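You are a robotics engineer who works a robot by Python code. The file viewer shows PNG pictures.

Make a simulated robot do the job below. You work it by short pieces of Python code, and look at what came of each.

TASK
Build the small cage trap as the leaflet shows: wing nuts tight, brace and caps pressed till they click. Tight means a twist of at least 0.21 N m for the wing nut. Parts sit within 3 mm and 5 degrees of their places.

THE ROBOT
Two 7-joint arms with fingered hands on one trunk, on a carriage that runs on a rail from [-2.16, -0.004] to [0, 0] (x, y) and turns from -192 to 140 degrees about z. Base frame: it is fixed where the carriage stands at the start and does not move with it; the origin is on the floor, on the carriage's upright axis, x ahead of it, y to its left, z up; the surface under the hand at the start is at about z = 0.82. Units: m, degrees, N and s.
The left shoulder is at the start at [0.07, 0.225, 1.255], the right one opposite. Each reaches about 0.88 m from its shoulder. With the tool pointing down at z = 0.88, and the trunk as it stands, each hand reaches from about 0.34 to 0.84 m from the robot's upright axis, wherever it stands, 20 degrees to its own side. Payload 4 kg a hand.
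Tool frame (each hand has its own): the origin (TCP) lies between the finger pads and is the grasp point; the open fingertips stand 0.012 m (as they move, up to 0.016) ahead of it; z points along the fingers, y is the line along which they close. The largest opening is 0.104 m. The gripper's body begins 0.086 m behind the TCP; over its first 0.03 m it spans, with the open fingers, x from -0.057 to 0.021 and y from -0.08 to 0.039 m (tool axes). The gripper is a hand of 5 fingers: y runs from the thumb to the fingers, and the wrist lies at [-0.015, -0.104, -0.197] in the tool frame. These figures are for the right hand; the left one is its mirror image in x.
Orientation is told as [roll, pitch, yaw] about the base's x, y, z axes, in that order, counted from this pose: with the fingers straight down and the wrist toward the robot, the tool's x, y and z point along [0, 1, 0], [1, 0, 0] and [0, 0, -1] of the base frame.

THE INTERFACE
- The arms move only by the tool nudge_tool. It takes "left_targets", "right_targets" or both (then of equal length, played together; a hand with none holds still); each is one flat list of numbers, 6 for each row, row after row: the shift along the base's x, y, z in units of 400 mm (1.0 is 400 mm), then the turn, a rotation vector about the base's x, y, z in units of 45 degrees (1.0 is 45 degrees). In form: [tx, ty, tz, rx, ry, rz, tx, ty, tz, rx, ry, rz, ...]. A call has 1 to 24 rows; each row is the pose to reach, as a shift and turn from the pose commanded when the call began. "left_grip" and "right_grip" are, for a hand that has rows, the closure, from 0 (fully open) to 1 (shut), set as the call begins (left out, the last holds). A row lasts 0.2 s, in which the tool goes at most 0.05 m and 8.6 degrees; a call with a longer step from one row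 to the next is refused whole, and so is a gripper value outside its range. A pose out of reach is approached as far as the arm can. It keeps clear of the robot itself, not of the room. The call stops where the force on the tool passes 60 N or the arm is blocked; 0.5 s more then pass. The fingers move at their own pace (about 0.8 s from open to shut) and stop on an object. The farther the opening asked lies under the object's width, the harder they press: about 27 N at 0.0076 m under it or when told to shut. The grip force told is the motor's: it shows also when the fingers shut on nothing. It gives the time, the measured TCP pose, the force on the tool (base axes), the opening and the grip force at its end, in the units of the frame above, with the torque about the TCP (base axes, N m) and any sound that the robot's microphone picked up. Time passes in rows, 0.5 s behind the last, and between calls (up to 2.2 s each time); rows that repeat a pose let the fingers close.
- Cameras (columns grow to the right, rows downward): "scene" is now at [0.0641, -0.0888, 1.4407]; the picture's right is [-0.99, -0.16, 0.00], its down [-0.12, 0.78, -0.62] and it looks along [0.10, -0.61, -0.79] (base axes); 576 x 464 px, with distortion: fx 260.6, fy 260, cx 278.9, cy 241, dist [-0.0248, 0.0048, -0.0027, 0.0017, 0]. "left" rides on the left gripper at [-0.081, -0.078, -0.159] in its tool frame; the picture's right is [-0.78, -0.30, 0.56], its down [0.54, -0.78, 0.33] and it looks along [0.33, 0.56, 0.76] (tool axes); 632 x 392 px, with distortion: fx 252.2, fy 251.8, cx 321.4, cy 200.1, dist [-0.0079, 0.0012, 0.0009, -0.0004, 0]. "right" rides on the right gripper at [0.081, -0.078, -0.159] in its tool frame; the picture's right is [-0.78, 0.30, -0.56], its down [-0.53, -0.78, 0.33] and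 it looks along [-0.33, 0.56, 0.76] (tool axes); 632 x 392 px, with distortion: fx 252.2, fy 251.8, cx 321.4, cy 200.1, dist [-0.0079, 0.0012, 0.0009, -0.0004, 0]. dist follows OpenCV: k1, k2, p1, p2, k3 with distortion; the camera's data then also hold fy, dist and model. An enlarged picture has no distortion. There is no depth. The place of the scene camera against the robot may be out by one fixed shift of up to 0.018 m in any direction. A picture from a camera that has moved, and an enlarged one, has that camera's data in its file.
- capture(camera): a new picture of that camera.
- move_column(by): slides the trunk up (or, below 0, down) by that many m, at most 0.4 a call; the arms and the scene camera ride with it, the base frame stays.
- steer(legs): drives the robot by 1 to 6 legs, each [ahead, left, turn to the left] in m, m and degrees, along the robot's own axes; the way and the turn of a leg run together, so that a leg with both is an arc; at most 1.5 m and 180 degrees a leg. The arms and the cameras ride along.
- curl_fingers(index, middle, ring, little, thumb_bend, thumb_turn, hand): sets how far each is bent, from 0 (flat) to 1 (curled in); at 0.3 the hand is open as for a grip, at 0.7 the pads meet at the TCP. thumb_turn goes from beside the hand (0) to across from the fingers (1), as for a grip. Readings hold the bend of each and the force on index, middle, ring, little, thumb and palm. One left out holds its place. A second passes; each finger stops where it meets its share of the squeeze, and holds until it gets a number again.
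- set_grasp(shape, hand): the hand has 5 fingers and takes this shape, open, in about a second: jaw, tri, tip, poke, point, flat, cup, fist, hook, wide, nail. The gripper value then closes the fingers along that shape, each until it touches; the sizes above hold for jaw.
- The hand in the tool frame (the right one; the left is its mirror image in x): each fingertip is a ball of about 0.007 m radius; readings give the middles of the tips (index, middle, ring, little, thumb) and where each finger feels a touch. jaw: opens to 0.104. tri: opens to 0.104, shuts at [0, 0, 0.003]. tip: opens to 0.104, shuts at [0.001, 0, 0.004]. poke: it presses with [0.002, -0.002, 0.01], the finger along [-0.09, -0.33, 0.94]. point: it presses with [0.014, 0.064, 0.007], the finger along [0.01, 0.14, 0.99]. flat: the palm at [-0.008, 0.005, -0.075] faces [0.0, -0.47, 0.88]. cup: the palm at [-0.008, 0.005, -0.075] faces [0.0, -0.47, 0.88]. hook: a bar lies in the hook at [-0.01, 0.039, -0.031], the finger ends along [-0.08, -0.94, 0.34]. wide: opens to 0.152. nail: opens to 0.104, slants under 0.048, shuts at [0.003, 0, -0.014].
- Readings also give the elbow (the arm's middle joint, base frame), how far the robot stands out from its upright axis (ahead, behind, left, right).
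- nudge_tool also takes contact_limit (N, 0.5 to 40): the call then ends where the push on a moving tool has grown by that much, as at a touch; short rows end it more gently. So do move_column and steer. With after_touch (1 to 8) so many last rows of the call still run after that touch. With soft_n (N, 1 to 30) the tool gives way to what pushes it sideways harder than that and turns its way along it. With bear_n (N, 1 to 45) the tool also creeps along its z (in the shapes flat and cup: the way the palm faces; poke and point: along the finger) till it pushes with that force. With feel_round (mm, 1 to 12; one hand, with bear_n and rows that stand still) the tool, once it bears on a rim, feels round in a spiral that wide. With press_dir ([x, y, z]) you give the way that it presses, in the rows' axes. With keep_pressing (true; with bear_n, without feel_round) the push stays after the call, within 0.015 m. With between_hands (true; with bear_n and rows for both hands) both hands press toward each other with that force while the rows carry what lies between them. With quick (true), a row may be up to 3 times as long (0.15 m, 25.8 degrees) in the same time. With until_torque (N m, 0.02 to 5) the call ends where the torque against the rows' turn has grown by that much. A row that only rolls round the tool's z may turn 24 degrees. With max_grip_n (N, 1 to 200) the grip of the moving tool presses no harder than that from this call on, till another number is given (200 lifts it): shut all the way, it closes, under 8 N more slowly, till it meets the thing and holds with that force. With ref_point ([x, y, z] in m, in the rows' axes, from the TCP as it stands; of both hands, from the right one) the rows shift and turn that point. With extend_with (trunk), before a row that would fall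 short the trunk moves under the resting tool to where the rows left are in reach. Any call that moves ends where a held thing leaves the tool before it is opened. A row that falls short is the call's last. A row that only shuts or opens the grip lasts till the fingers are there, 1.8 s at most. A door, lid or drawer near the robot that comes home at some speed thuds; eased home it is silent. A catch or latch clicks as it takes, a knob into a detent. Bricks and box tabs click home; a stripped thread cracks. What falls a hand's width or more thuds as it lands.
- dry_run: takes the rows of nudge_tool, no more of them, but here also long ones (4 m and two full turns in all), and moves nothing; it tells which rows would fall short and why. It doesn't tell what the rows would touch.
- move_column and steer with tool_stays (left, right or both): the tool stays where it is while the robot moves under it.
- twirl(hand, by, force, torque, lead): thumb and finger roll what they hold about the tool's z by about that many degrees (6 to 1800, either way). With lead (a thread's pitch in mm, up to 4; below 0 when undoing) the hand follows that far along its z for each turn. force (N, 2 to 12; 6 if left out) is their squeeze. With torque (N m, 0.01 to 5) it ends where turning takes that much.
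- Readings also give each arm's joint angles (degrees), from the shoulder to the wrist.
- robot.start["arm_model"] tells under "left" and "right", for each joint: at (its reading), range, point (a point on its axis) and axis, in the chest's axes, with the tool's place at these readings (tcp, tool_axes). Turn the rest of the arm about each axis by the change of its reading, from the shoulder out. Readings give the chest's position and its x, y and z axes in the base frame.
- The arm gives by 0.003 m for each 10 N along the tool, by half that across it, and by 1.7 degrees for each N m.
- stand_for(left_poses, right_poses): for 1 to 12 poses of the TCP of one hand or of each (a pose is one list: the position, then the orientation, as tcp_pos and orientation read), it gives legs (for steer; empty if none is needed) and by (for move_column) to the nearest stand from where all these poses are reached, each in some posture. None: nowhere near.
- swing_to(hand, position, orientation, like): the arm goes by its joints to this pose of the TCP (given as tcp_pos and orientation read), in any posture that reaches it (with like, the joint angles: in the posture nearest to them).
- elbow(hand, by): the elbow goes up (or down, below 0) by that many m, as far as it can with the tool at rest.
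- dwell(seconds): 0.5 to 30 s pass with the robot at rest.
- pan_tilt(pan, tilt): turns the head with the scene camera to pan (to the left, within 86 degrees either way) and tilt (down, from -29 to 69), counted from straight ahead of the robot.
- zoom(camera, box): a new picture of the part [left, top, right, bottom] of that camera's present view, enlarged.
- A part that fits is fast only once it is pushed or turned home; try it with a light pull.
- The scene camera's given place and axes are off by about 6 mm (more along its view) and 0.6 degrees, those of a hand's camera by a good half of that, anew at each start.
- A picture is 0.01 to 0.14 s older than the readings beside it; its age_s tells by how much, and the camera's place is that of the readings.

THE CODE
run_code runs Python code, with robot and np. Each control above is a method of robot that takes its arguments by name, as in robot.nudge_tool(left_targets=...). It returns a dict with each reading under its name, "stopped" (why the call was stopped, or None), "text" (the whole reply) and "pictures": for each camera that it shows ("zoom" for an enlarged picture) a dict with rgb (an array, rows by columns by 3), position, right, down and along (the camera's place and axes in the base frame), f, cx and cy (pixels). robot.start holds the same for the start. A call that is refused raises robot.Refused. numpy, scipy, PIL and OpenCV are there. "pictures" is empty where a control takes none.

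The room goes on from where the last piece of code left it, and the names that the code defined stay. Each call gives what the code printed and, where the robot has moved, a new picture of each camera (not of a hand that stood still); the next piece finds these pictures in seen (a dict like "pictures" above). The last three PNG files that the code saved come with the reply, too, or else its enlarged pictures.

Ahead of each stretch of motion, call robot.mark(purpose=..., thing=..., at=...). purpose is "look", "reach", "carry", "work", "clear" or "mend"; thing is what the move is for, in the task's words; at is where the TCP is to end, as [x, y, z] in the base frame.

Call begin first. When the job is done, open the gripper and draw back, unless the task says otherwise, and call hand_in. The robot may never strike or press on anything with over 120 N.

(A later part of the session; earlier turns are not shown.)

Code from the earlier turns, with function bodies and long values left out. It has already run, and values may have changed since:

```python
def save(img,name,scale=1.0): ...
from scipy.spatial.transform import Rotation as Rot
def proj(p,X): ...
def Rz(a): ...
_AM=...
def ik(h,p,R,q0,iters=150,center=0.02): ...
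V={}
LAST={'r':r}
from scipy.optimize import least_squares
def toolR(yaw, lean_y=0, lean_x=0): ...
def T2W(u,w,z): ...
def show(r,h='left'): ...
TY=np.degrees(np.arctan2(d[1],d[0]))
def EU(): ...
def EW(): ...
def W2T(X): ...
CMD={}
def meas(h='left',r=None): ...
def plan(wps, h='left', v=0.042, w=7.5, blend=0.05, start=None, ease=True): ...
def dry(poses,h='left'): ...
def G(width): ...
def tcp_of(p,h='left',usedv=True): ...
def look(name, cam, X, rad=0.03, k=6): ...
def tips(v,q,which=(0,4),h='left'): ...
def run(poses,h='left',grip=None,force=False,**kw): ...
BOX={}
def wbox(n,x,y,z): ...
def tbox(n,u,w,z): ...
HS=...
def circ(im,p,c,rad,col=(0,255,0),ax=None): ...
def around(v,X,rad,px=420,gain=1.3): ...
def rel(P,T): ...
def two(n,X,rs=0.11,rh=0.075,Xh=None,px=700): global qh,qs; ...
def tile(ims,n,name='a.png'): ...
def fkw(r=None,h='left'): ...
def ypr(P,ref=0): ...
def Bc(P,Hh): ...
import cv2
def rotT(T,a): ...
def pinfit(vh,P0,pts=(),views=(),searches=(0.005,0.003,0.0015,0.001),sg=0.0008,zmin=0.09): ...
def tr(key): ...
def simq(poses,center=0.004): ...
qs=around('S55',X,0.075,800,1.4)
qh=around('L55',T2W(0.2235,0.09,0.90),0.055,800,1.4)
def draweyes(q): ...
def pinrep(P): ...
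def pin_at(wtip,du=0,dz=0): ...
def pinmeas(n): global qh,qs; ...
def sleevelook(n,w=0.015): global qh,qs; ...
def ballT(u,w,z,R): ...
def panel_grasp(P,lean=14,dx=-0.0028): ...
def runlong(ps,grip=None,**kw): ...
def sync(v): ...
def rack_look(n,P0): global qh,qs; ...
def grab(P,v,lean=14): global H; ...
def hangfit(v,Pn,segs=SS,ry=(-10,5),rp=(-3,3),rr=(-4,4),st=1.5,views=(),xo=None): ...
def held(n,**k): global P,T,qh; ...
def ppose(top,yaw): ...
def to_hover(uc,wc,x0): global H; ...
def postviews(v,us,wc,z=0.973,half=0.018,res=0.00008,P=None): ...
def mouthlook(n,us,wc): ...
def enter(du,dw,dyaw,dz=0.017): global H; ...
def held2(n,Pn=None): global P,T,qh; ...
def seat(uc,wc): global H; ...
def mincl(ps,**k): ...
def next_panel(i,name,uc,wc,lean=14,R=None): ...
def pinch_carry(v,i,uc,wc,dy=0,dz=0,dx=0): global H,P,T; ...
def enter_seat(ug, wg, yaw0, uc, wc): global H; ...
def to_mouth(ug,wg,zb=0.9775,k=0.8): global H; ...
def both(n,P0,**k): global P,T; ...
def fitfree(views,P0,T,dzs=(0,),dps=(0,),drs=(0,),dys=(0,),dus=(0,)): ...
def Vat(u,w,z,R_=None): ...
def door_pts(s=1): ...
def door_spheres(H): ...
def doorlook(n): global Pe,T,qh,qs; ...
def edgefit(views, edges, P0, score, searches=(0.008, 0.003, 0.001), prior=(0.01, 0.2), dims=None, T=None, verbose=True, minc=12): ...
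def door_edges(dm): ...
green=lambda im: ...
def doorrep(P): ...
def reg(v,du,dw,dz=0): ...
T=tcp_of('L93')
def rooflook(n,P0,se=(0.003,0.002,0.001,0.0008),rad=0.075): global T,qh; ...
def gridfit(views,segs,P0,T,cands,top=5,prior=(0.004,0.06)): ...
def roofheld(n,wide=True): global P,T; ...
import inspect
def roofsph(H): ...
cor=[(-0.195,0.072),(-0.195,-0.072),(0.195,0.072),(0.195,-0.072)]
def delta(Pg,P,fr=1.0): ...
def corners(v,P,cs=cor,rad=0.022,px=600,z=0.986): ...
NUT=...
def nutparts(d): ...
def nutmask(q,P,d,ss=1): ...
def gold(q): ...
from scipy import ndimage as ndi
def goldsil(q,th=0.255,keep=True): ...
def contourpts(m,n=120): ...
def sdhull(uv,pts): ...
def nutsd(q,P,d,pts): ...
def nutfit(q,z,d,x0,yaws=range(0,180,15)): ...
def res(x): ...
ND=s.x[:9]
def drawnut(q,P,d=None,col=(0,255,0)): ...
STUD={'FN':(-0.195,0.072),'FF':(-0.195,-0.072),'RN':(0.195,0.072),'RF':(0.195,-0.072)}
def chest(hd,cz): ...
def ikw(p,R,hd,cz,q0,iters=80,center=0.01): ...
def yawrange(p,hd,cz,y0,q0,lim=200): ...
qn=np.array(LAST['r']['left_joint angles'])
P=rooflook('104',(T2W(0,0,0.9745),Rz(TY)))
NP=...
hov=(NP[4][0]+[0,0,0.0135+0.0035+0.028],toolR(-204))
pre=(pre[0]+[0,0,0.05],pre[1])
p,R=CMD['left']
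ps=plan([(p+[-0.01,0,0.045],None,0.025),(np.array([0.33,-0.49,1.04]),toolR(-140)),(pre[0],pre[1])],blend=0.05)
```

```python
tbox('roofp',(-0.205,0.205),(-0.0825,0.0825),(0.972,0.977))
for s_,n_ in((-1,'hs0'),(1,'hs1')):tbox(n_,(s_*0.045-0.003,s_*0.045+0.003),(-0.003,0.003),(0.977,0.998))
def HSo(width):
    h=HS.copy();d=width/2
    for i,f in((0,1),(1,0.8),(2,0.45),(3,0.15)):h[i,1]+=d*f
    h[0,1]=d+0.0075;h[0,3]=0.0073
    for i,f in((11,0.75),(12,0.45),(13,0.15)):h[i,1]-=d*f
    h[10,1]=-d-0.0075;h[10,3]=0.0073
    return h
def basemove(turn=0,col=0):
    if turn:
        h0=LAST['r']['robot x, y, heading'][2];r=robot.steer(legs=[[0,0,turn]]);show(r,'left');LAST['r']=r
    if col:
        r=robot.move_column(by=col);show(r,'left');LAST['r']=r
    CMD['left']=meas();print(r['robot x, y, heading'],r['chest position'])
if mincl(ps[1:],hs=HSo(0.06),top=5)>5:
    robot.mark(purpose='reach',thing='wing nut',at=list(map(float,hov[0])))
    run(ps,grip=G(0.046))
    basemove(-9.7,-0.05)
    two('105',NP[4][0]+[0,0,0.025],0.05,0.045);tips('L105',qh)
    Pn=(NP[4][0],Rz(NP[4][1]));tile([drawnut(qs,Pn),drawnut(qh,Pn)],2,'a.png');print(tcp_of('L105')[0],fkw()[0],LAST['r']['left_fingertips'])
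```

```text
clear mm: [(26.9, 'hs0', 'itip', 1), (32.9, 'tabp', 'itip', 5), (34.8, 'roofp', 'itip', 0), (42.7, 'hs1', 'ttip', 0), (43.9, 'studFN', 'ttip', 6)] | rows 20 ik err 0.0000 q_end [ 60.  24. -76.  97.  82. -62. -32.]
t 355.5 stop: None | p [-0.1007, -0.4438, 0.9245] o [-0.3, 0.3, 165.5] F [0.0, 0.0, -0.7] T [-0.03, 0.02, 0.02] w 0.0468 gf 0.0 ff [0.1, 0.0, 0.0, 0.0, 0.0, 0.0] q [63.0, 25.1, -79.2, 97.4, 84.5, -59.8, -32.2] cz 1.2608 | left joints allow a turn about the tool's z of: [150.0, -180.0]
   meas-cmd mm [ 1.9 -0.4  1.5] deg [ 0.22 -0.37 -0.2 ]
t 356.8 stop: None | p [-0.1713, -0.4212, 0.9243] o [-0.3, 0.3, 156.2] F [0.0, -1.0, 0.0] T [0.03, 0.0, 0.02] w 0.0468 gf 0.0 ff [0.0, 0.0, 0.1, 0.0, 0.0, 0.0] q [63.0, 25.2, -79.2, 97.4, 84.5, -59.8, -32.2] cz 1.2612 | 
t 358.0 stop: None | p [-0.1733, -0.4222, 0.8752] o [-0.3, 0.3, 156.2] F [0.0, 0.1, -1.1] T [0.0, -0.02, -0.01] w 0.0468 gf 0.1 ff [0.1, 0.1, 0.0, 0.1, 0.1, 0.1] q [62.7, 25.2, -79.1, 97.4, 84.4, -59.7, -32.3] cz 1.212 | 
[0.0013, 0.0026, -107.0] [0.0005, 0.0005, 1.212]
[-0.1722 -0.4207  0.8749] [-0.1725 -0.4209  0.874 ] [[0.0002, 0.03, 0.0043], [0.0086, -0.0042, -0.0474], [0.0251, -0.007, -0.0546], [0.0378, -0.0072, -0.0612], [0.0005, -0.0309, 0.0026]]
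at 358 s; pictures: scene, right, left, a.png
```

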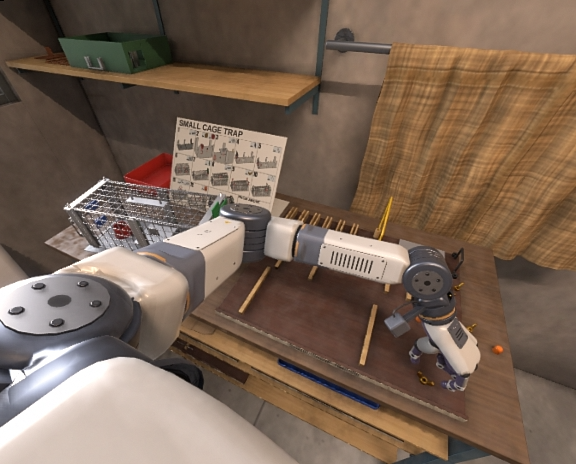

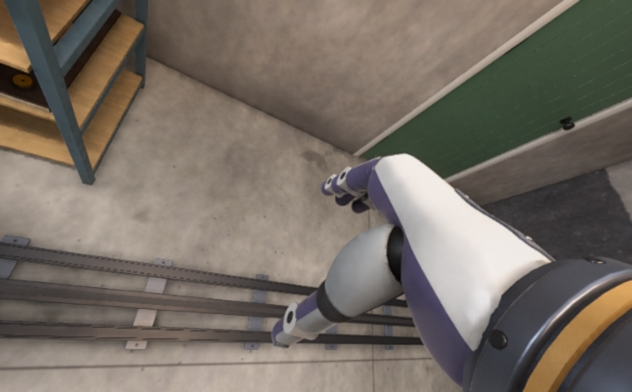

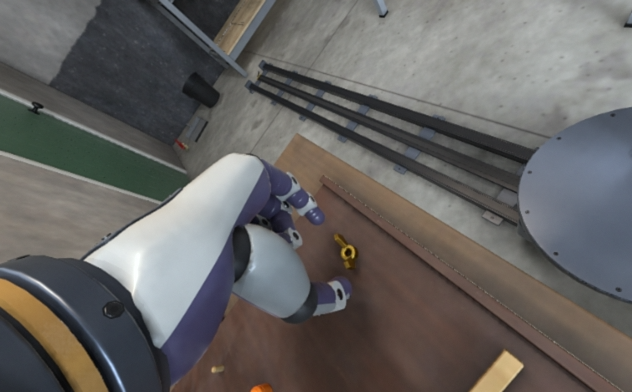

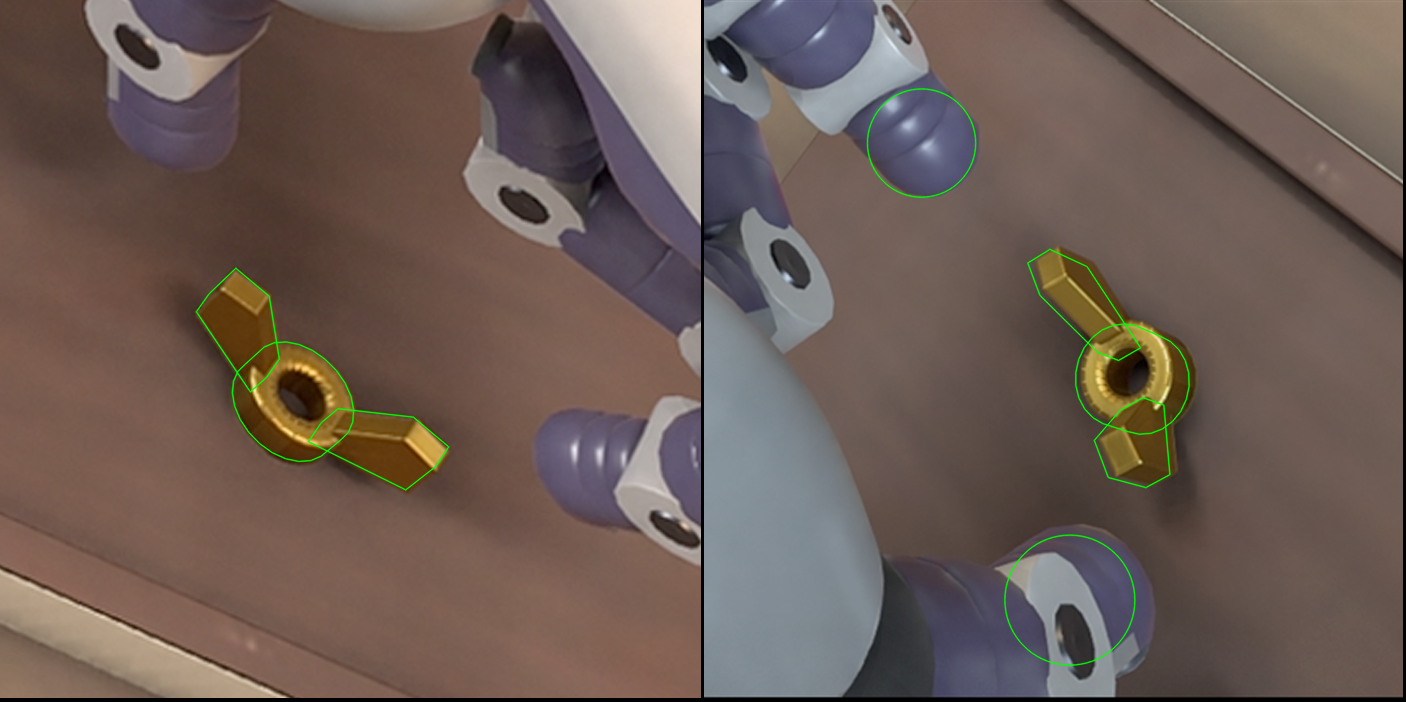

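```python
def nutlook(v,P0,free=(0,1,5),rad=0.03,th=0.255,hand=False,px=500):
    # pose of a nut from its outline; points next to the fingers are left out
    q=around(v,P0[0]+P0[1]@np.array([0,0,0.01]),rad,px,1.0);g=cv2.GaussianBlur(gold(q),(0,0),0.8);m=ndi.binary_fill_holes(g>th)
    near=cv2.dilate((nutmask(q,P0,ND)>0.5).astype(np.uint8),np.ones((61,61)))>0
    lab,n=ndi.label(m&near);sz=ndi.sum(m&near,lab,range(1,n+1));m=np.isin(lab,1+np.where(sz>0.06*sz.max())[0])
    cs=cv2.findContours(m.astype(np.uint8),cv2.RETR_EXTERNAL,cv2.CHAIN_APPROX_NONE)[0];cp=np.vstack([c[:,0] for c in cs]).astype(float)[::4]
    return q,cp
def nutsolve(obs,P0,prior=(0.004,0.004,0.004,0.2,0.2,0.3),verbose=True):
    pr=np.array(prior)
    def Pof(x):return P0[0]+x[:3],Rot.from_rotvec(x[3:]).as_matrix()@P0[1]
    def res(x,W):return np.r_[np.concatenate([(nutsd(q,Pof(x),ND,cp)+0.5) for q,cp in obs])*W*0.3,x/pr]
    x=np.zeros(6);W=1.
    for sc in(20,6,2.5,1.5,1.5):
        e=np.concatenate([(nutsd(q,Pof(x),ND,cp)+0.5) for q,cp in obs]);W=1/(1+(e/sc)**2)
        s=least_squares(res,x,args=(W,),x_scale=[1e-3]*3+[0.03]*3,diff_step=None,max_nfev=15);x=s.x
    if verbose:print('nutfit inl %d/%d'%((np.abs(e)<2).sum(),len(e)),'sd',np.round(np.sqrt(np.diag(np.linalg.inv(s.jac.T@s.jac)))*[1e3,1e3,1e3,57,57,57],2))
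    return Pof(x)
FLAT=(0.004,0.004,1e-5,1e-4,1e-4,0.3)
def ontable(v,P0):
    ob=nutlook(v,P0);Pn=nutsolve([ob],P0,FLAT);t,R=tcp_of(v);f=np.array(V[v]['rd']['left_fingertips'])
    print('nut',Pn[0],ypr(Pn)[0],'balls in nut mm',[np.round(Pn[1].T@(t+R@f[k]-Pn[0])*1000,1) for k in(0,4)]);return Pn
Pn=ontable('L105',Pn);Ps=nutsolve([nutlook('S105',Pn)],Pn,FLAT);print(Ps[0],ypr(Ps))
sync('L105')
Rt=toolR(ypr(Pn)[0]-180);bm=np.array([0.0003,-0.0004,0.0035])
tg=Pn[0]+[0,0,0.0135]-Rt@bm
ps=plan([(tg+[0,0,0.016],Rt,0.01),(tg,Rt,0.007)],blend=0.006);print(len(ps))
run(ps)
two('106',Pn[0]+[0,0,0.012],0.04,0.035);tips('L106',qh);Pn=ontable('L106',Pn);tile([qs['rgb'],drawnut(qh,Pn)],2,'a.png')
```

```text
nutfit inl 152/162 sd [0.08 0.05 0.01 0.01 0.01 0.29]
nut [-0.1754 -0.419   0.828 ] -24.01 balls in nut mm [array([-26.4,  -0.5,  42.5]), array([34.5, -0.8, 44.5])]
nutfit inl 170/200 sd [0.06 0.05 0.01 0.01 0.01 0.35]
[-0.176  -0.4196  0.828 ] [-24.19  -0.     0.  ]
6
t 359.5 stop: None | p [-0.1752, -0.4187, 0.8439] o [0.0, -0.1, 156.1] F [0.3, -0.3, -0.6] T [0.0, 0.02, 0.0] w 0.0468 gf 0.1 ff [0.0, 0.0, 0.0, 0.0, 0.0, 0.0] q [59.9, 24.4, -80.2, 95.3, 82.4, -57.1, -34.4] cz 1.212 | left joints allow a turn about the tool's z of: [150.0, -120.0]
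   meas-cmd mm [ 0.4 -0.2 -1.1] deg [0.04 0.09 0.11]
nutfit inl 130/165 sd [0.09 0.06 0.01 0.01 0.01 0.36]
nut [-0.1766 -0.4191  0.828 ] -24.16 balls in nut mm [array([-30. ,   0.9,  13.8]), array([30.9,  0.8, 15.4])]
at 359 s; pictures: scene, left, a.png
```

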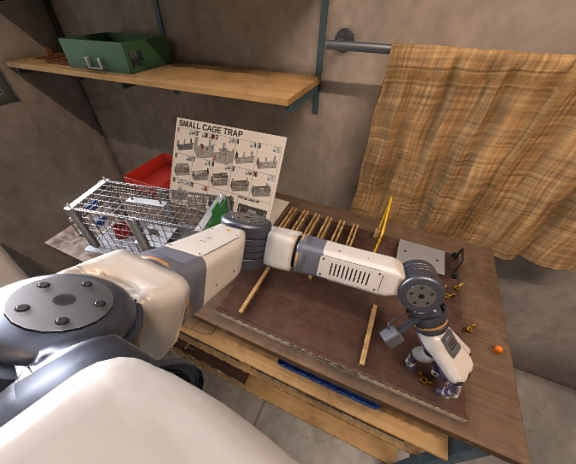

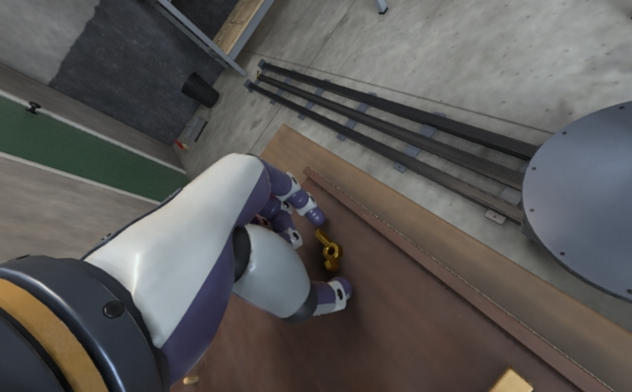

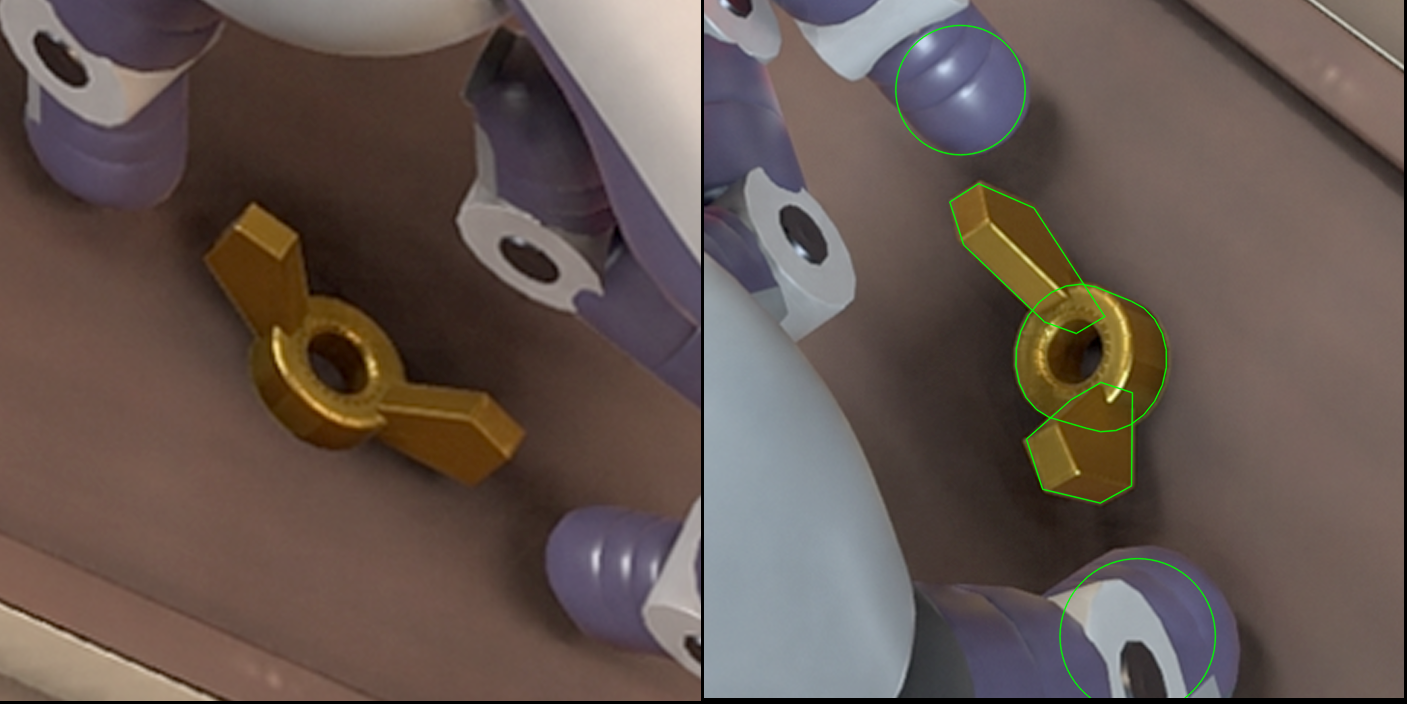

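```python
p,R=CMD['left'];p=p-Pn[1][:,1]*0.0007
run([(p,R)]*4,grip=1.0,max_grip_n=8)
def nutheld(n,Pe=None,px=600,show_=True):
    global T,Pn,qh
    if Pe is None:Pe=(CMD['left'][0]+CMD['left'][1]@HN_[0],CMD['left'][1]@HN_[1])
    look('L'+n,'left',Pe[0]+[0,0,0.005],0.04,5);T=tcp_of('L'+n)
    f=np.array(V['L'+n]['rd']['left_fingertips']);ob=nutlook('L'+n,Pe)
    Pn=nutsolve([ob],Pe,(0.002,0.002,0.002,0.15,0.15,0.2))
    print('nut',Pn[0],ypr(Pn),'balls in nut mm',[np.round(Pn[1].T@(T[0]+T[1]@f[k]-Pn[0])*1000,1) for k in(0,4)],'in tool',np.round(rel(Pn,T)[0]*1000,1))
    qh=around('L'+n,Pn[0]+[0,0,0.005],0.035,px);tips('L'+n,qh);drawnut(qh,Pn)
    if show_:save(qh['rgb'],'a.png')
nutheld('107',Pn);print(LAST['r']['left_touch'],LAST['r']['left_fingertips'])
```

```text
t 361.4 stop: None | p [-0.175, -0.4187, 0.8441] o [0.0, -0.1, 156.1] F [0.0, -0.8, 0.2] T [0.01, 0.01, 0.02] w 0.0286 gf 8.2 ff [6.7, 0.0, 0.1, 0.1, 6.7, 0.0] q [59.9, 24.4, -80.2, 95.3, 82.4, -57.1, -34.4] cz 1.212 | left joints allow a turn about the tool's z of: [150.0, -120.0]
   meas-cmd mm [ 0.9  0.5 -0.9] deg [0.04 0.09 0.11]
nutfit inl 103/158 sd [0.56 0.23 0.91 0.65 1.08 0.64]
nut [-0.1761 -0.4187  0.8286] [-22.85  -2.89   0.87] balls in nut mm [array([-20.5,   1.7,  14.8]), array([21.6,  0.7, 13.9])] in tool [ 0.7 -0.1 17.6]
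[[-0.0002, 0.0155, 0.0041], None, None, None, [0.0001, -0.0156, 0.0028]] [[-0.0003, 0.0212, 0.0039], [0.0078, -0.0032, -0.0552], [0.0245, -0.0071, -0.0618], [0.0359, -0.0075, -0.067], [-0.0001, -0.0209, 0.0026]]
at 361 s; pictures: scene, left, a.png
```

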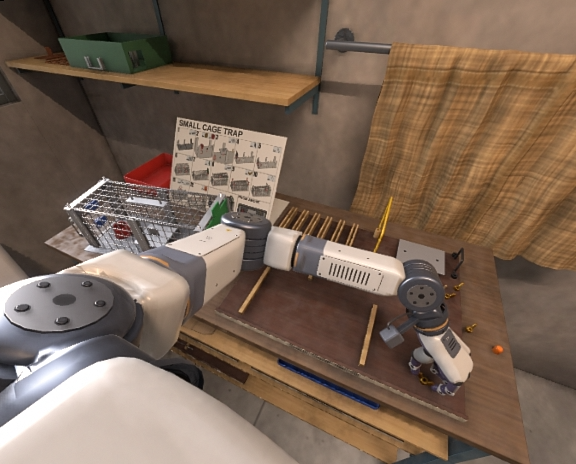

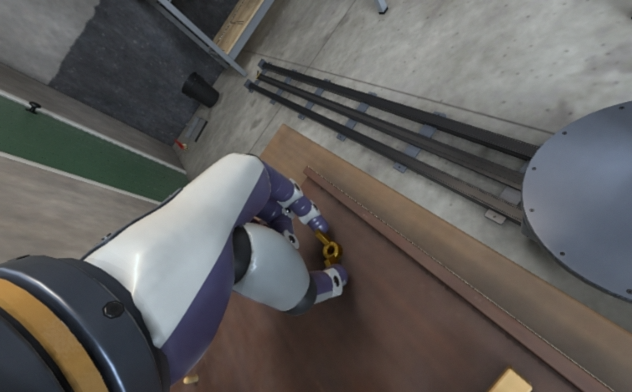

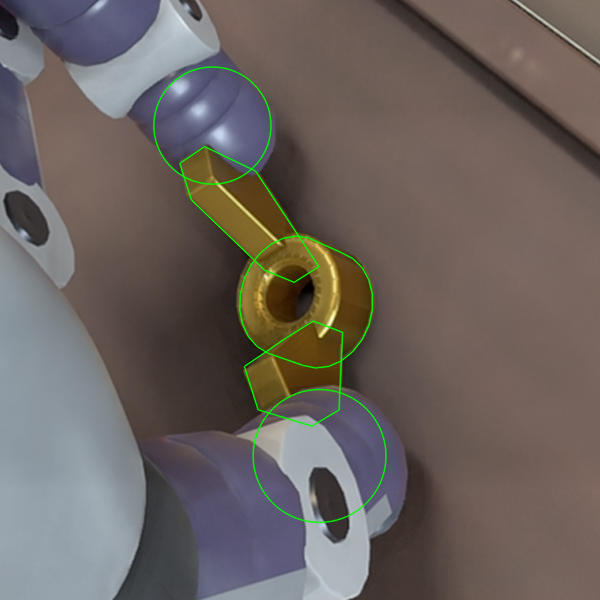

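```python
def nutlook(v,P0,rad=0.03,th=0.255,px=500):
    q=around(v,P0[0]+P0[1]@np.array([0,0,0.01]),rad,px,1.0);g=cv2.GaussianBlur(gold(q),(0,0),0.8);m=ndi.binary_fill_holes(g>th)
    near=cv2.dilate((nutmask(q,P0,ND)>0.5).astype(np.uint8),np.ones((61,61)))>0
    lab,n=ndi.label(m&near);sz=ndi.sum(m&near,lab,range(1,n+1));m=np.isin(lab,1+np.where(sz>0.06*sz.max())[0])
    cs=cv2.findContours(m.astype(np.uint8),cv2.RETR_EXTERNAL,cv2.CHAIN_APPROX_NONE)[0];cp=np.vstack([c[:,0] for c in cs])[::3]
    if V[v]['cam']=='left':
        t,R=tcp_of(v);f=np.array(V[v]['rd']['left_fingertips']);mk=np.zeros(m.shape,np.uint8)
        for X,rr in((t+R@f[4],0.0092),(t+R@(f[4]+[0,-0.006,-0.012]),0.0105)):
            u,w=proj(q,X)[0];cv2.circle(mk,(int(u),int(w)),int(rr*q['f']/((X-q['position'])@q['along'])),1,-1)
        cp=cp[mk[cp[:,1],cp[:,0]]==0]
    return q,cp.astype(float)
Pn=ontable('L107',(np.array([-0.1766,-0.4191,0.828]),Rz(-24)));T=tcp_of('L107');HN_=rel(Pn,T);print(HN_)
P6=nutsolve([nutlook('L107',Pn)],Pn,(0.002,0.002,0.002,0.15,0.15,0.2));print(P6[0],ypr(P6))
NSP=np.array([[0,0,0.0135,0.008],[0,0.012,0.003,0.007],[0,-0.012,0.003,0.007]])
def nutgoal(st,z,yaw,du=0,dw=0):
    u,w=STUD[st];Rt=toolR(yaw);return T2W(u+du,w+dw,z)-Rt@HN_[0],Rt
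sync('L107');p,R=CMD['left'];tg=nutgoal('FN',0.9955,-20)
ps=plan([(p+[0.005,0,0.05],toolR(-195),0.025),(np.array([0.12,-0.46,1.02]),toolR(-110)),(tg[0]+[-0.02,0,0.03],toolR(-28)),(tg[0],tg[1],0.014)],w=8.3,blend=0.04)
print(len(ps),dry(ps));print(simq(ps)[::4]);mincl(ps[2:],extra=NSP,hs=HSo(0.029),top=5)
```

```text
nutfit inl 114/176 sd [0.11 0.08 0.01 0.01 0.01 0.5 ]
nut [-0.177 -0.419  0.828] -24.6 balls in nut mm [array([-20.5,   1.3,  14.4]), array([21.6,  1.7, 15.6])]
(array([0.0013, 0.0007, 0.0182]), array([[ 0.0128, -0.9999,  0.0019],
       [-0.9999, -0.0128,  0.0024],
       [-0.0024, -0.0019, -1.    ]]))
nutfit inl 137/177 sd [0.52 0.21 0.83 0.6  0.8  0.59]
[-0.1759 -0.4186  0.8291] [-23.63  -1.78   0.89]
26 left hand would fall short: row 12, 13, 14, 15, 16, 17 (row 12: joint 4 at its end (1 is at the shoulder); short by 0.019 m and 5.0 degrees; another posture of the arm reaches the last pose; with extend_with the robot looks for a place from which the rows are in reach)
left fingertips at the last pose, as now bent (base frame): [[0.42, -0.5, 1.009], [0.4, -0.485, 1.068], [0.403, -0.467, 1.075], [0.406, -0.457, 1.08], [0.381, -0.486, 1.01]]
[[  61.   25.  -80.   97.   81.  -58.  -30.    0.]
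 [  62.   41.  -75.  120.   65.  -60.    9.    0.]
 [  61.   60.  -68.  137.   55.  -69.   41.    0.]
 [  72.   77.  -69.  142.   60.  -78.   64.   11.]
 [  88.   89.  -83.  142.   59.  -89.   83.   10.]
 [  87.   96.  -82.  137.   58. -101.   99.    0.]
 [  82.   98.  -82.  128.   57. -105.  112.    0.]]
clear mm: [(2.2, 'studFN', 'part', 23), (15.2, 'roofp', 'part', 23), (18.2, 'postFN', 'part', 23), (21.2, 'side3', 'part', 23), (22.1, 'doorp', 'part', 23)] | rows 24 ik err 0.0134 q_end [  81.   98.  -82.  127.   57. -105.  113.]
at 361 s; pictures: scene
```

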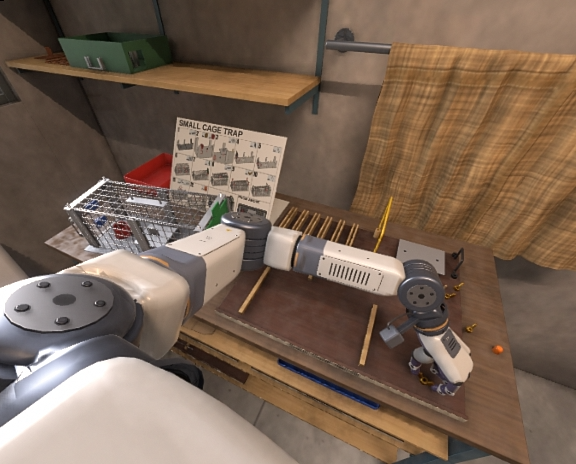

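```python
tg=nutgoal('FN',0.9965,-35)
ps=plan([(p+[0.008,-0.008,0.05],toolR(-196),0.025),(np.array([0.10,-0.56,1.02]),toolR(-125)),(np.array([0.31,-0.54,1.035]),toolR(-68)),(tg[0]+[-0.004,0,0.018],toolR(-38),0.03),(tg[0],tg[1],0.012)],w=8.3,blend=0.05)
print(len(ps),dry(ps));print(simq(ps)[::4])
if mincl(ps[2:-1],extra=NSP,hs=HSo(0.029),top=5)>4 and dry(ps).startswith('every'):
    robot.mark(purpose='carry',thing='wing nut',at=list(map(float,tg[0])))
    runlong(ps)
    nutheld('108',show_=False);print(W2T(Pn[0]))
    look('S108','scene',T2W(*STUD['FN'],0.995),0.04,6);qs=around('S108',T2W(*STUD['FN'],0.995),0.03,600);drawnut(qs,Pn)
    def studdots(q,st):
        for z,col in((0.9875,(255,0,0)),(0.9765,(255,255,0))):
            circ(q['rgb'],q,T2W(*STUD[st],z),0.002 if z>0.98 else 0.003,col)
    studdots(qs,'FN');studdots(qh,'FN');tile([qs['rgb'],qh['rgb']],2,'a.png')
```

```text
24 every row is in reach
left fingertips at the last pose, as now bent (base frame): [[0.417, -0.505, 1.01], [0.402, -0.485, 1.069], [0.409, -0.468, 1.076], [0.415, -0.459, 1.081], [0.383, -0.481, 1.011]]
[[ 61.  25. -79.  97.  82. -58. -31.   0.]
 [ 64.  42. -73. 114.  72. -59.  -1.   0.]
 [ 65.  62. -66. 123.  67. -64.  25.   0.]
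 [ 66.  78. -62. 127.  62. -71.  48.   0.]
 [ 65.  92. -62. 130.  58. -78.  71.   0.]
 [ 63. 103. -63. 131.  58. -88.  93.   0.]]
clear mm: [(7.9, 'studFN', 'part', 20), (20.9, 'roofp', 'part', 20), (23.9, 'postFN', 'part', 20), (26.9, 'doorp', 'part', 20), (26.9, 'side3', 'part', 20)] | rows 21 ik err 0.0000 q_end [ 61. 105. -65. 131.  57. -90. 101.]
t 366.7 stop: None | p [0.4005, -0.49, 1.0134] o [0.1, -0.3, -35.0] F [-0.3, 0.0, -0.8] T [0.0, -0.01, 0.01] w 0.0289 gf 8.2 ff [6.7, 0.0, 0.0, 0.0, 6.6, 0.0] q [62.4, 104.1, -66.8, 130.1, 56.0, -90.1, 101.4] cz 1.2105 | left joints allow a turn about the tool's z of: [200.0, -30.0]
   meas-cmd mm [-0.2  1.1 -1.3] deg [-0.09 -0.3   0.  ]
nutfit inl 113/192 sd [0.67 0.19 1.03 0.83 0.79 0.63]
nut [ 0.4024 -0.492   0.9951] [144.87  -1.01   0.62] balls in nut mm [array([-20. ,   2. ,  14.8]), array([21.6,  1.2, 14.9])] in tool [ 0.8  0.4 17.9]
[-0.1949  0.0704  0.9951]
at 367 s; pictures: scene, left, a.png
```

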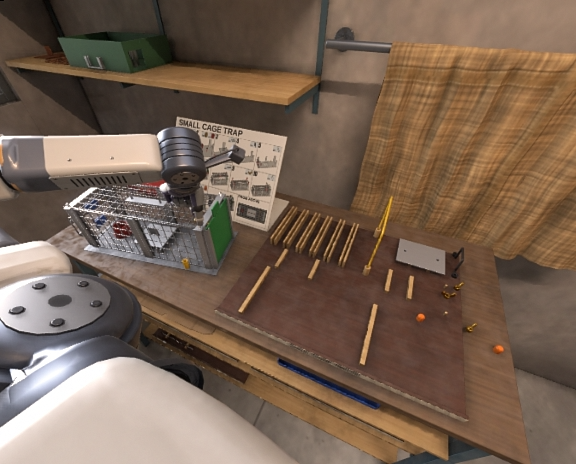

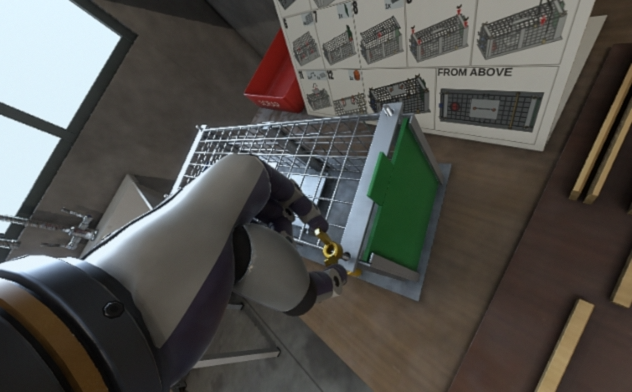

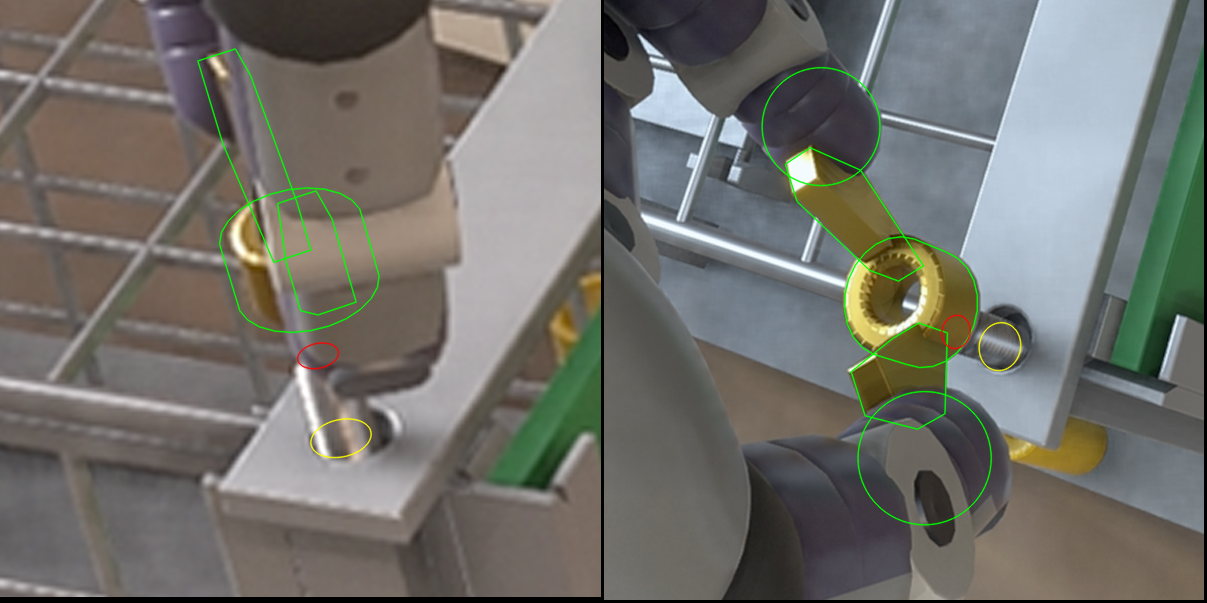

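```python
def drawstud(q,X0,z0=0.9765,z1=0.9865,r=0.003,col=(255,0,0)):
    a=np.linspace(0,2*np.pi,32);pts=np.array([[X0[0]+r*np.cos(t),X0[1]+r*np.sin(t),z] for t in a for z in(z0,z1)])
    h=cv2.convexHull(proj(q,pts).astype(np.float32))[:,0];cv2.polylines(q['rgb'],[np.round(h*16).astype(np.int32)],True,col,1,cv2.LINE_AA,4)
def studview(v,st,Pn=None,rad=0.018,px=800):
    u,w=STUD[st];q=around(v,T2W(u,w,0.985),rad,px,1.2);drawstud(q,T2W(u,w,0))
    c=[T2W(u+a,w+b*np.sign(w),0.9765) for a,b in((-0.01,-0.04),(-0.01,0.0105),(0.01,0.0105),(0.01,-0.04))]
    cv2.polylines(q['rgb'],[np.round(proj(q,np.array(c))*16).astype(np.int32)],False,(255,255,0),1,cv2.LINE_AA,4)
    if Pn is not None:drawnut(q,Pn)
    o=proj(q,T2W(u,w,0.9765))[0]
    for d,t in((EU(),'u'),(EW(),'w')):
        e=proj(q,T2W(u,w,0.9765)+d*0.003)[0]-o;cv2.arrowedLine(q['rgb'],(90,90),(int(90+e[0]),int(90+e[1])),(0,255,255),2);cv2.putText(q['rgb'],t+'3',(int(90+e[0]),int(90+e[1])),0,0.7,(0,255,255),2)
    return q
q1=studview('L108','FN',Pn);q2=studview('S108','FN',Pn);tile([q1['rgb'],q2['rgb']],2,'a.png')
```

```text
at 367 s; pictures: a.png
```

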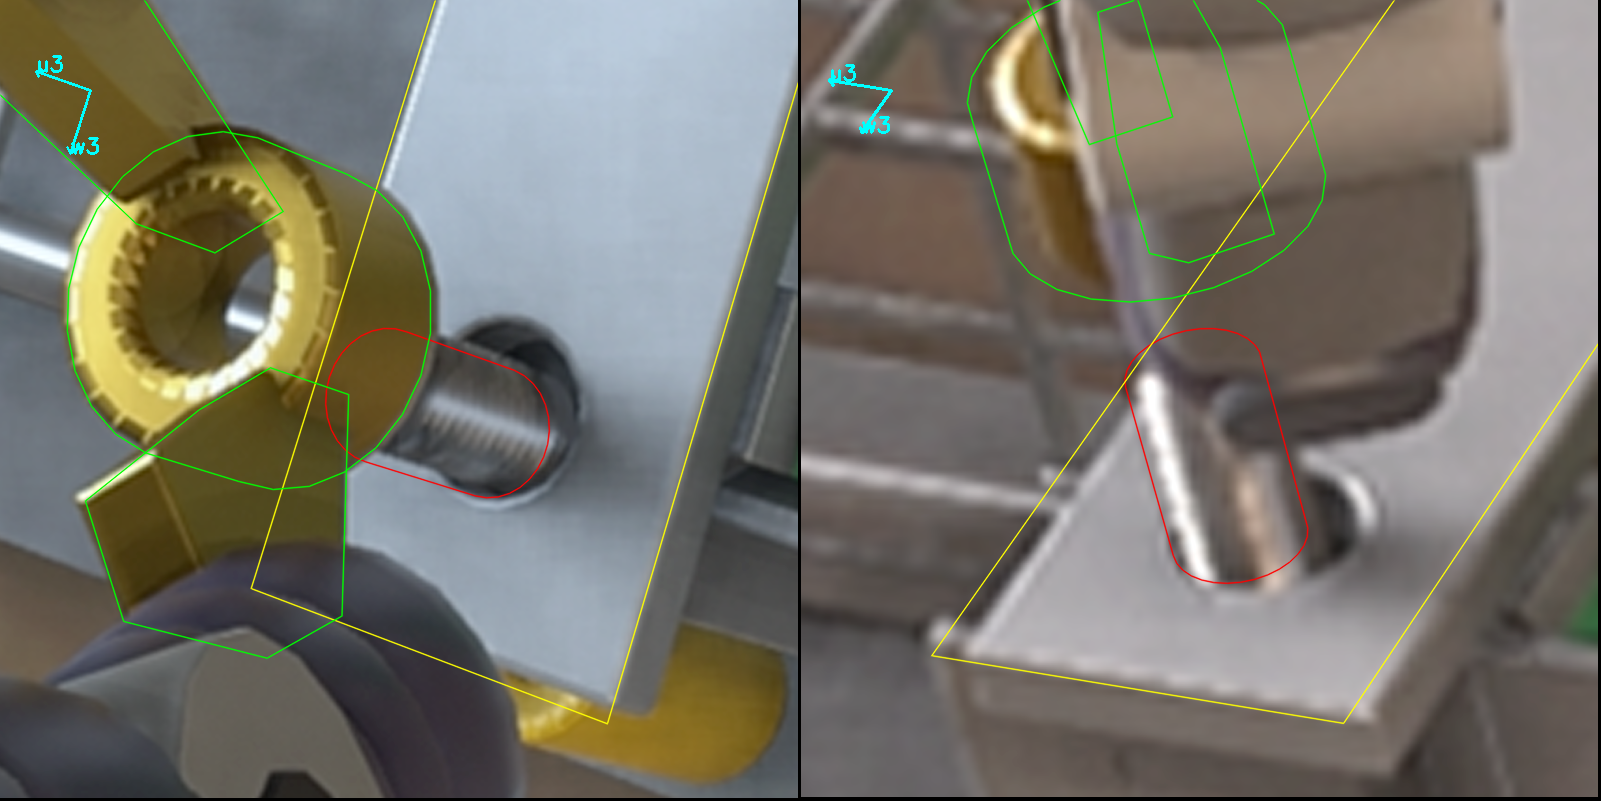

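```python
p,R=CMD['left'];p1=p+0.0009*EU()+0.0015*EW()
ps=[(p1+[0,0,-dz],R) for dz in(0.002,0.005,0.008,0.010,0.012,0.014,0.016)]
run(ps,contact_limit=2.5)
nutheld('109',(Pn[0]+meas()[0]-np.array([0.4005,-0.49,1.0134]),Pn[1]),show_=False);print(W2T(Pn[0]),LAST['r']['left_touch'])
look('S109','scene',T2W(*STUD['FN'],0.995),0.04,6)
q1=studview('L109','FN',Pn,0.024);q2=studview('S109','FN',Pn,0.024);tile([q1['rgb'],q2['rgb']],2,'a.png')
```

```text
t 368.6 stop: None | p [0.4009, -0.4911, 0.9968] o [-0.2, 0.0, -35.0] F [1.2, 2.0, 0.3] T [-0.04, -0.02, 0.02] w 0.0289 gf 7.7 ff [6.2, 0.0, 0.0, 0.1, 7.1, 0.0] q [61.1, 104.2, -68.7, 130.1, 54.3, -87.6, 103.1] cz 1.2105 | left joints allow a turn about the tool's z of: [210.0, -30.0]
   meas-cmd mm [-0.4 -1.6 -1.9] deg [-0.16  0.11 -0.  ]
nutfit inl 138/204 sd [0.64 0.17 0.98 0.74 0.83 0.69]
nut [ 0.4037 -0.4907  0.9792] [143.98   0.44  -0.53] balls in nut mm [array([-18.9,   2.5,  16.1]), array([22.7,  1.6, 15.7])] in tool [ 2.3  0.8 19.5]
[-0.1934  0.0714  0.9792] [[-0.0013, 0.0163, 0.0044], None, None, None, [-0.0011, -0.0159, 0.0031]]
at 369 s; pictures: scene, left, a.png
```

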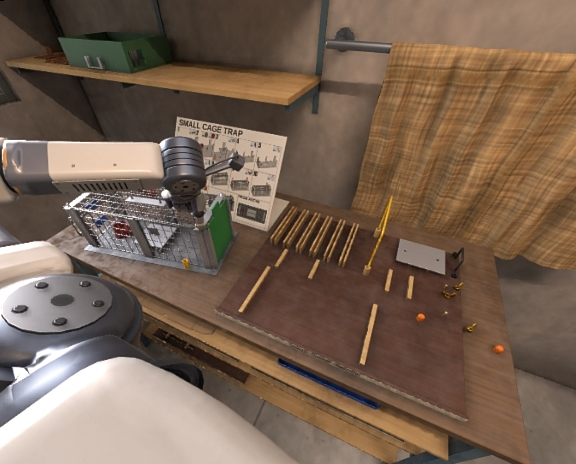

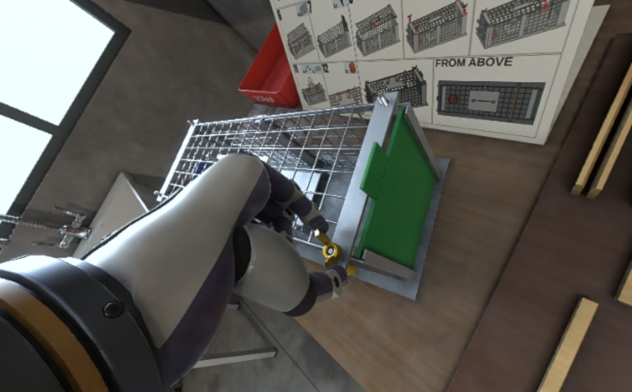

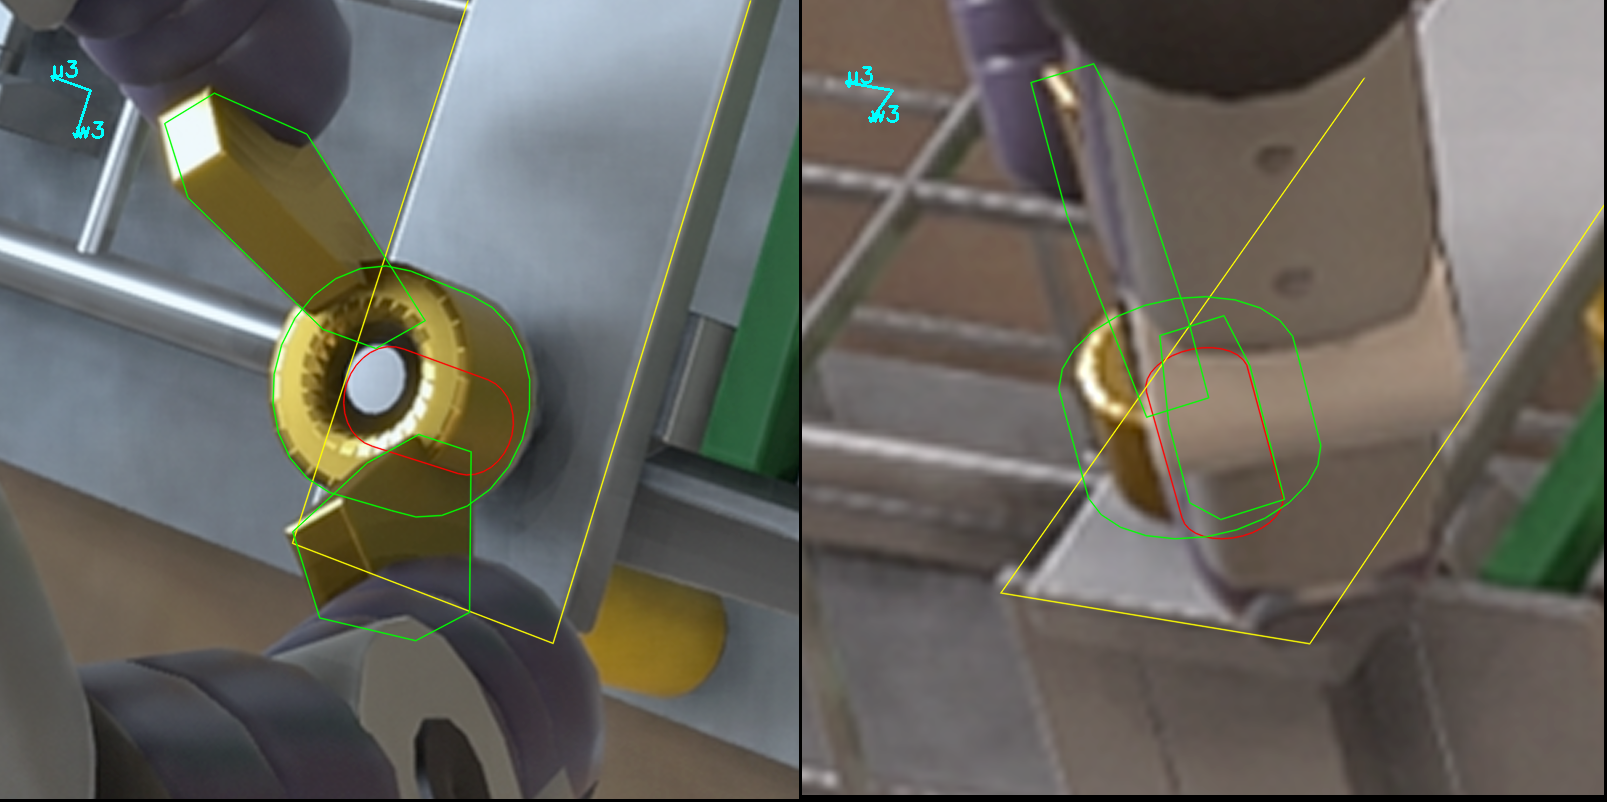

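```python
CMD['left']=meas();p,R=CMD['left']
def turnrows(p,R,axis,angles,dz=None,shift=np.zeros(3)):
    out=[]
    for i,a in enumerate(angles):
        out.append((axis+Rz(a)@(p-axis)+shift+[0,0,0 if dz is None else dz[i]],Rz(a)@R))
    return out
ax=p+R@np.array([0.0013,0.0005,0]);sh=R[:,0]*0.0008
ang=[0,-6]+list(np.arange(-18,-91,-12))
ps=turnrows(p,R,ax,ang,shift=sh)
robot.mark(purpose='work',thing='wing nut',at=list(map(float,ps[-1][0])))
r=run(ps,bear_n=2,until_torque=0.14,max_grip_n=11,grip=1.0);print(r['text'][:600])
def onstud(n,st,yaw,z=0.979,scene=True):
    global T,Pn
    X=T2W(*STUD[st],z);look('L'+n,'left',X+[0,0,0.005],0.04,5);T=tcp_of('L'+n);f=np.array(V['L'+n]['rd']['left_fingertips'])
    Pe=(X,Rz(yaw));Pn=nutsolve([nutlook('L'+n,Pe)],Pe,(0.002,0.002,0.002,0.01,0.01,0.4))
    print('nut',W2T(Pn[0]),ypr(Pn),'balls in nut mm',[np.round(Pn[1].T@(T[0]+T[1]@f[k]-Pn[0])*1000,1) for k in(0,4)],'in tool',np.round(rel(Pn,T)[0]*1000,1))
    q1=studview('L'+n,st,Pn,0.03,700);tips('L'+n,q1);ims=[q1['rgb']]
    if scene:look('S'+n,'scene',X+[0,0,0.01],0.04,6);ims.append(studview('S'+n,st,Pn,0.03,700)['rgb'])
    tile(ims,2,'a.png')
onstud('110','FN',LAST['r']['left_orientation'][2]+180)
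```

```text
t 371.0 stop: None | p [0.4019, -0.4894, 0.9965] o [0.1, -0.1, -125.2] F [0.3, -1.5, 1.1] T [-0.04, 0.04, 0.05] w 0.0282 gf 10.7 ff [11.3, 0.0, 0.1, 0.1, 9.4, 0.0] q [63.8, 117.2, -77.9, 113.5, 115.9, -41.3, -32.5] cz 1.2105 | left joints allow a turn about the tool's z of: [120.0, -20.0]
time_s: 371.0
left_tcp_pos: [0.4019, -0.4894, 0.9965]
left_orientation: [0.1, -0.1, -125.2]
left_contact_force: [0.3, -1.5, 1.1]
left_torque: [-0.04, 0.04, 0.05]
left_gripper_width: 0.0282
left_gripper_force: 10.7
left_shape: tip
left_bend: [0.59, 1.0, 1.0, 1.0, 0.59, 1.0]
left_finger forces: [11.3, 0.0, 0.1, 0.1, 9.4, 0.0]
left_fingertips: [[0.0002, 0.0211, 0.0035], [0.0072, -0.0034, -0.0584], [0.0246, -0.0044, -0.0651], [0.0373, -0.0067, -0.0696], [0.0002, -0.0198, 0.0027]]
left_touch: [[-0.0009, 0.0175, 0.0034], -, -, -, [0.0004, -0.0149, 0.0015]]
left_joint angles: [63.8, 117.2, -77.9, 113
nutfit inl 137/281 sd [0.12 0.52 0.75 0.45 0.45 0.57]
nut [-0.1949  0.0706  0.98  ] [55.46  0.16  0.14] balls in nut mm [array([-19.7,   1.5,  14.4]), array([21.2,  1. , 15.1])] in tool [ 1.4  1.3 17.9]
at 371 s; pictures: scene, left, a.png
```

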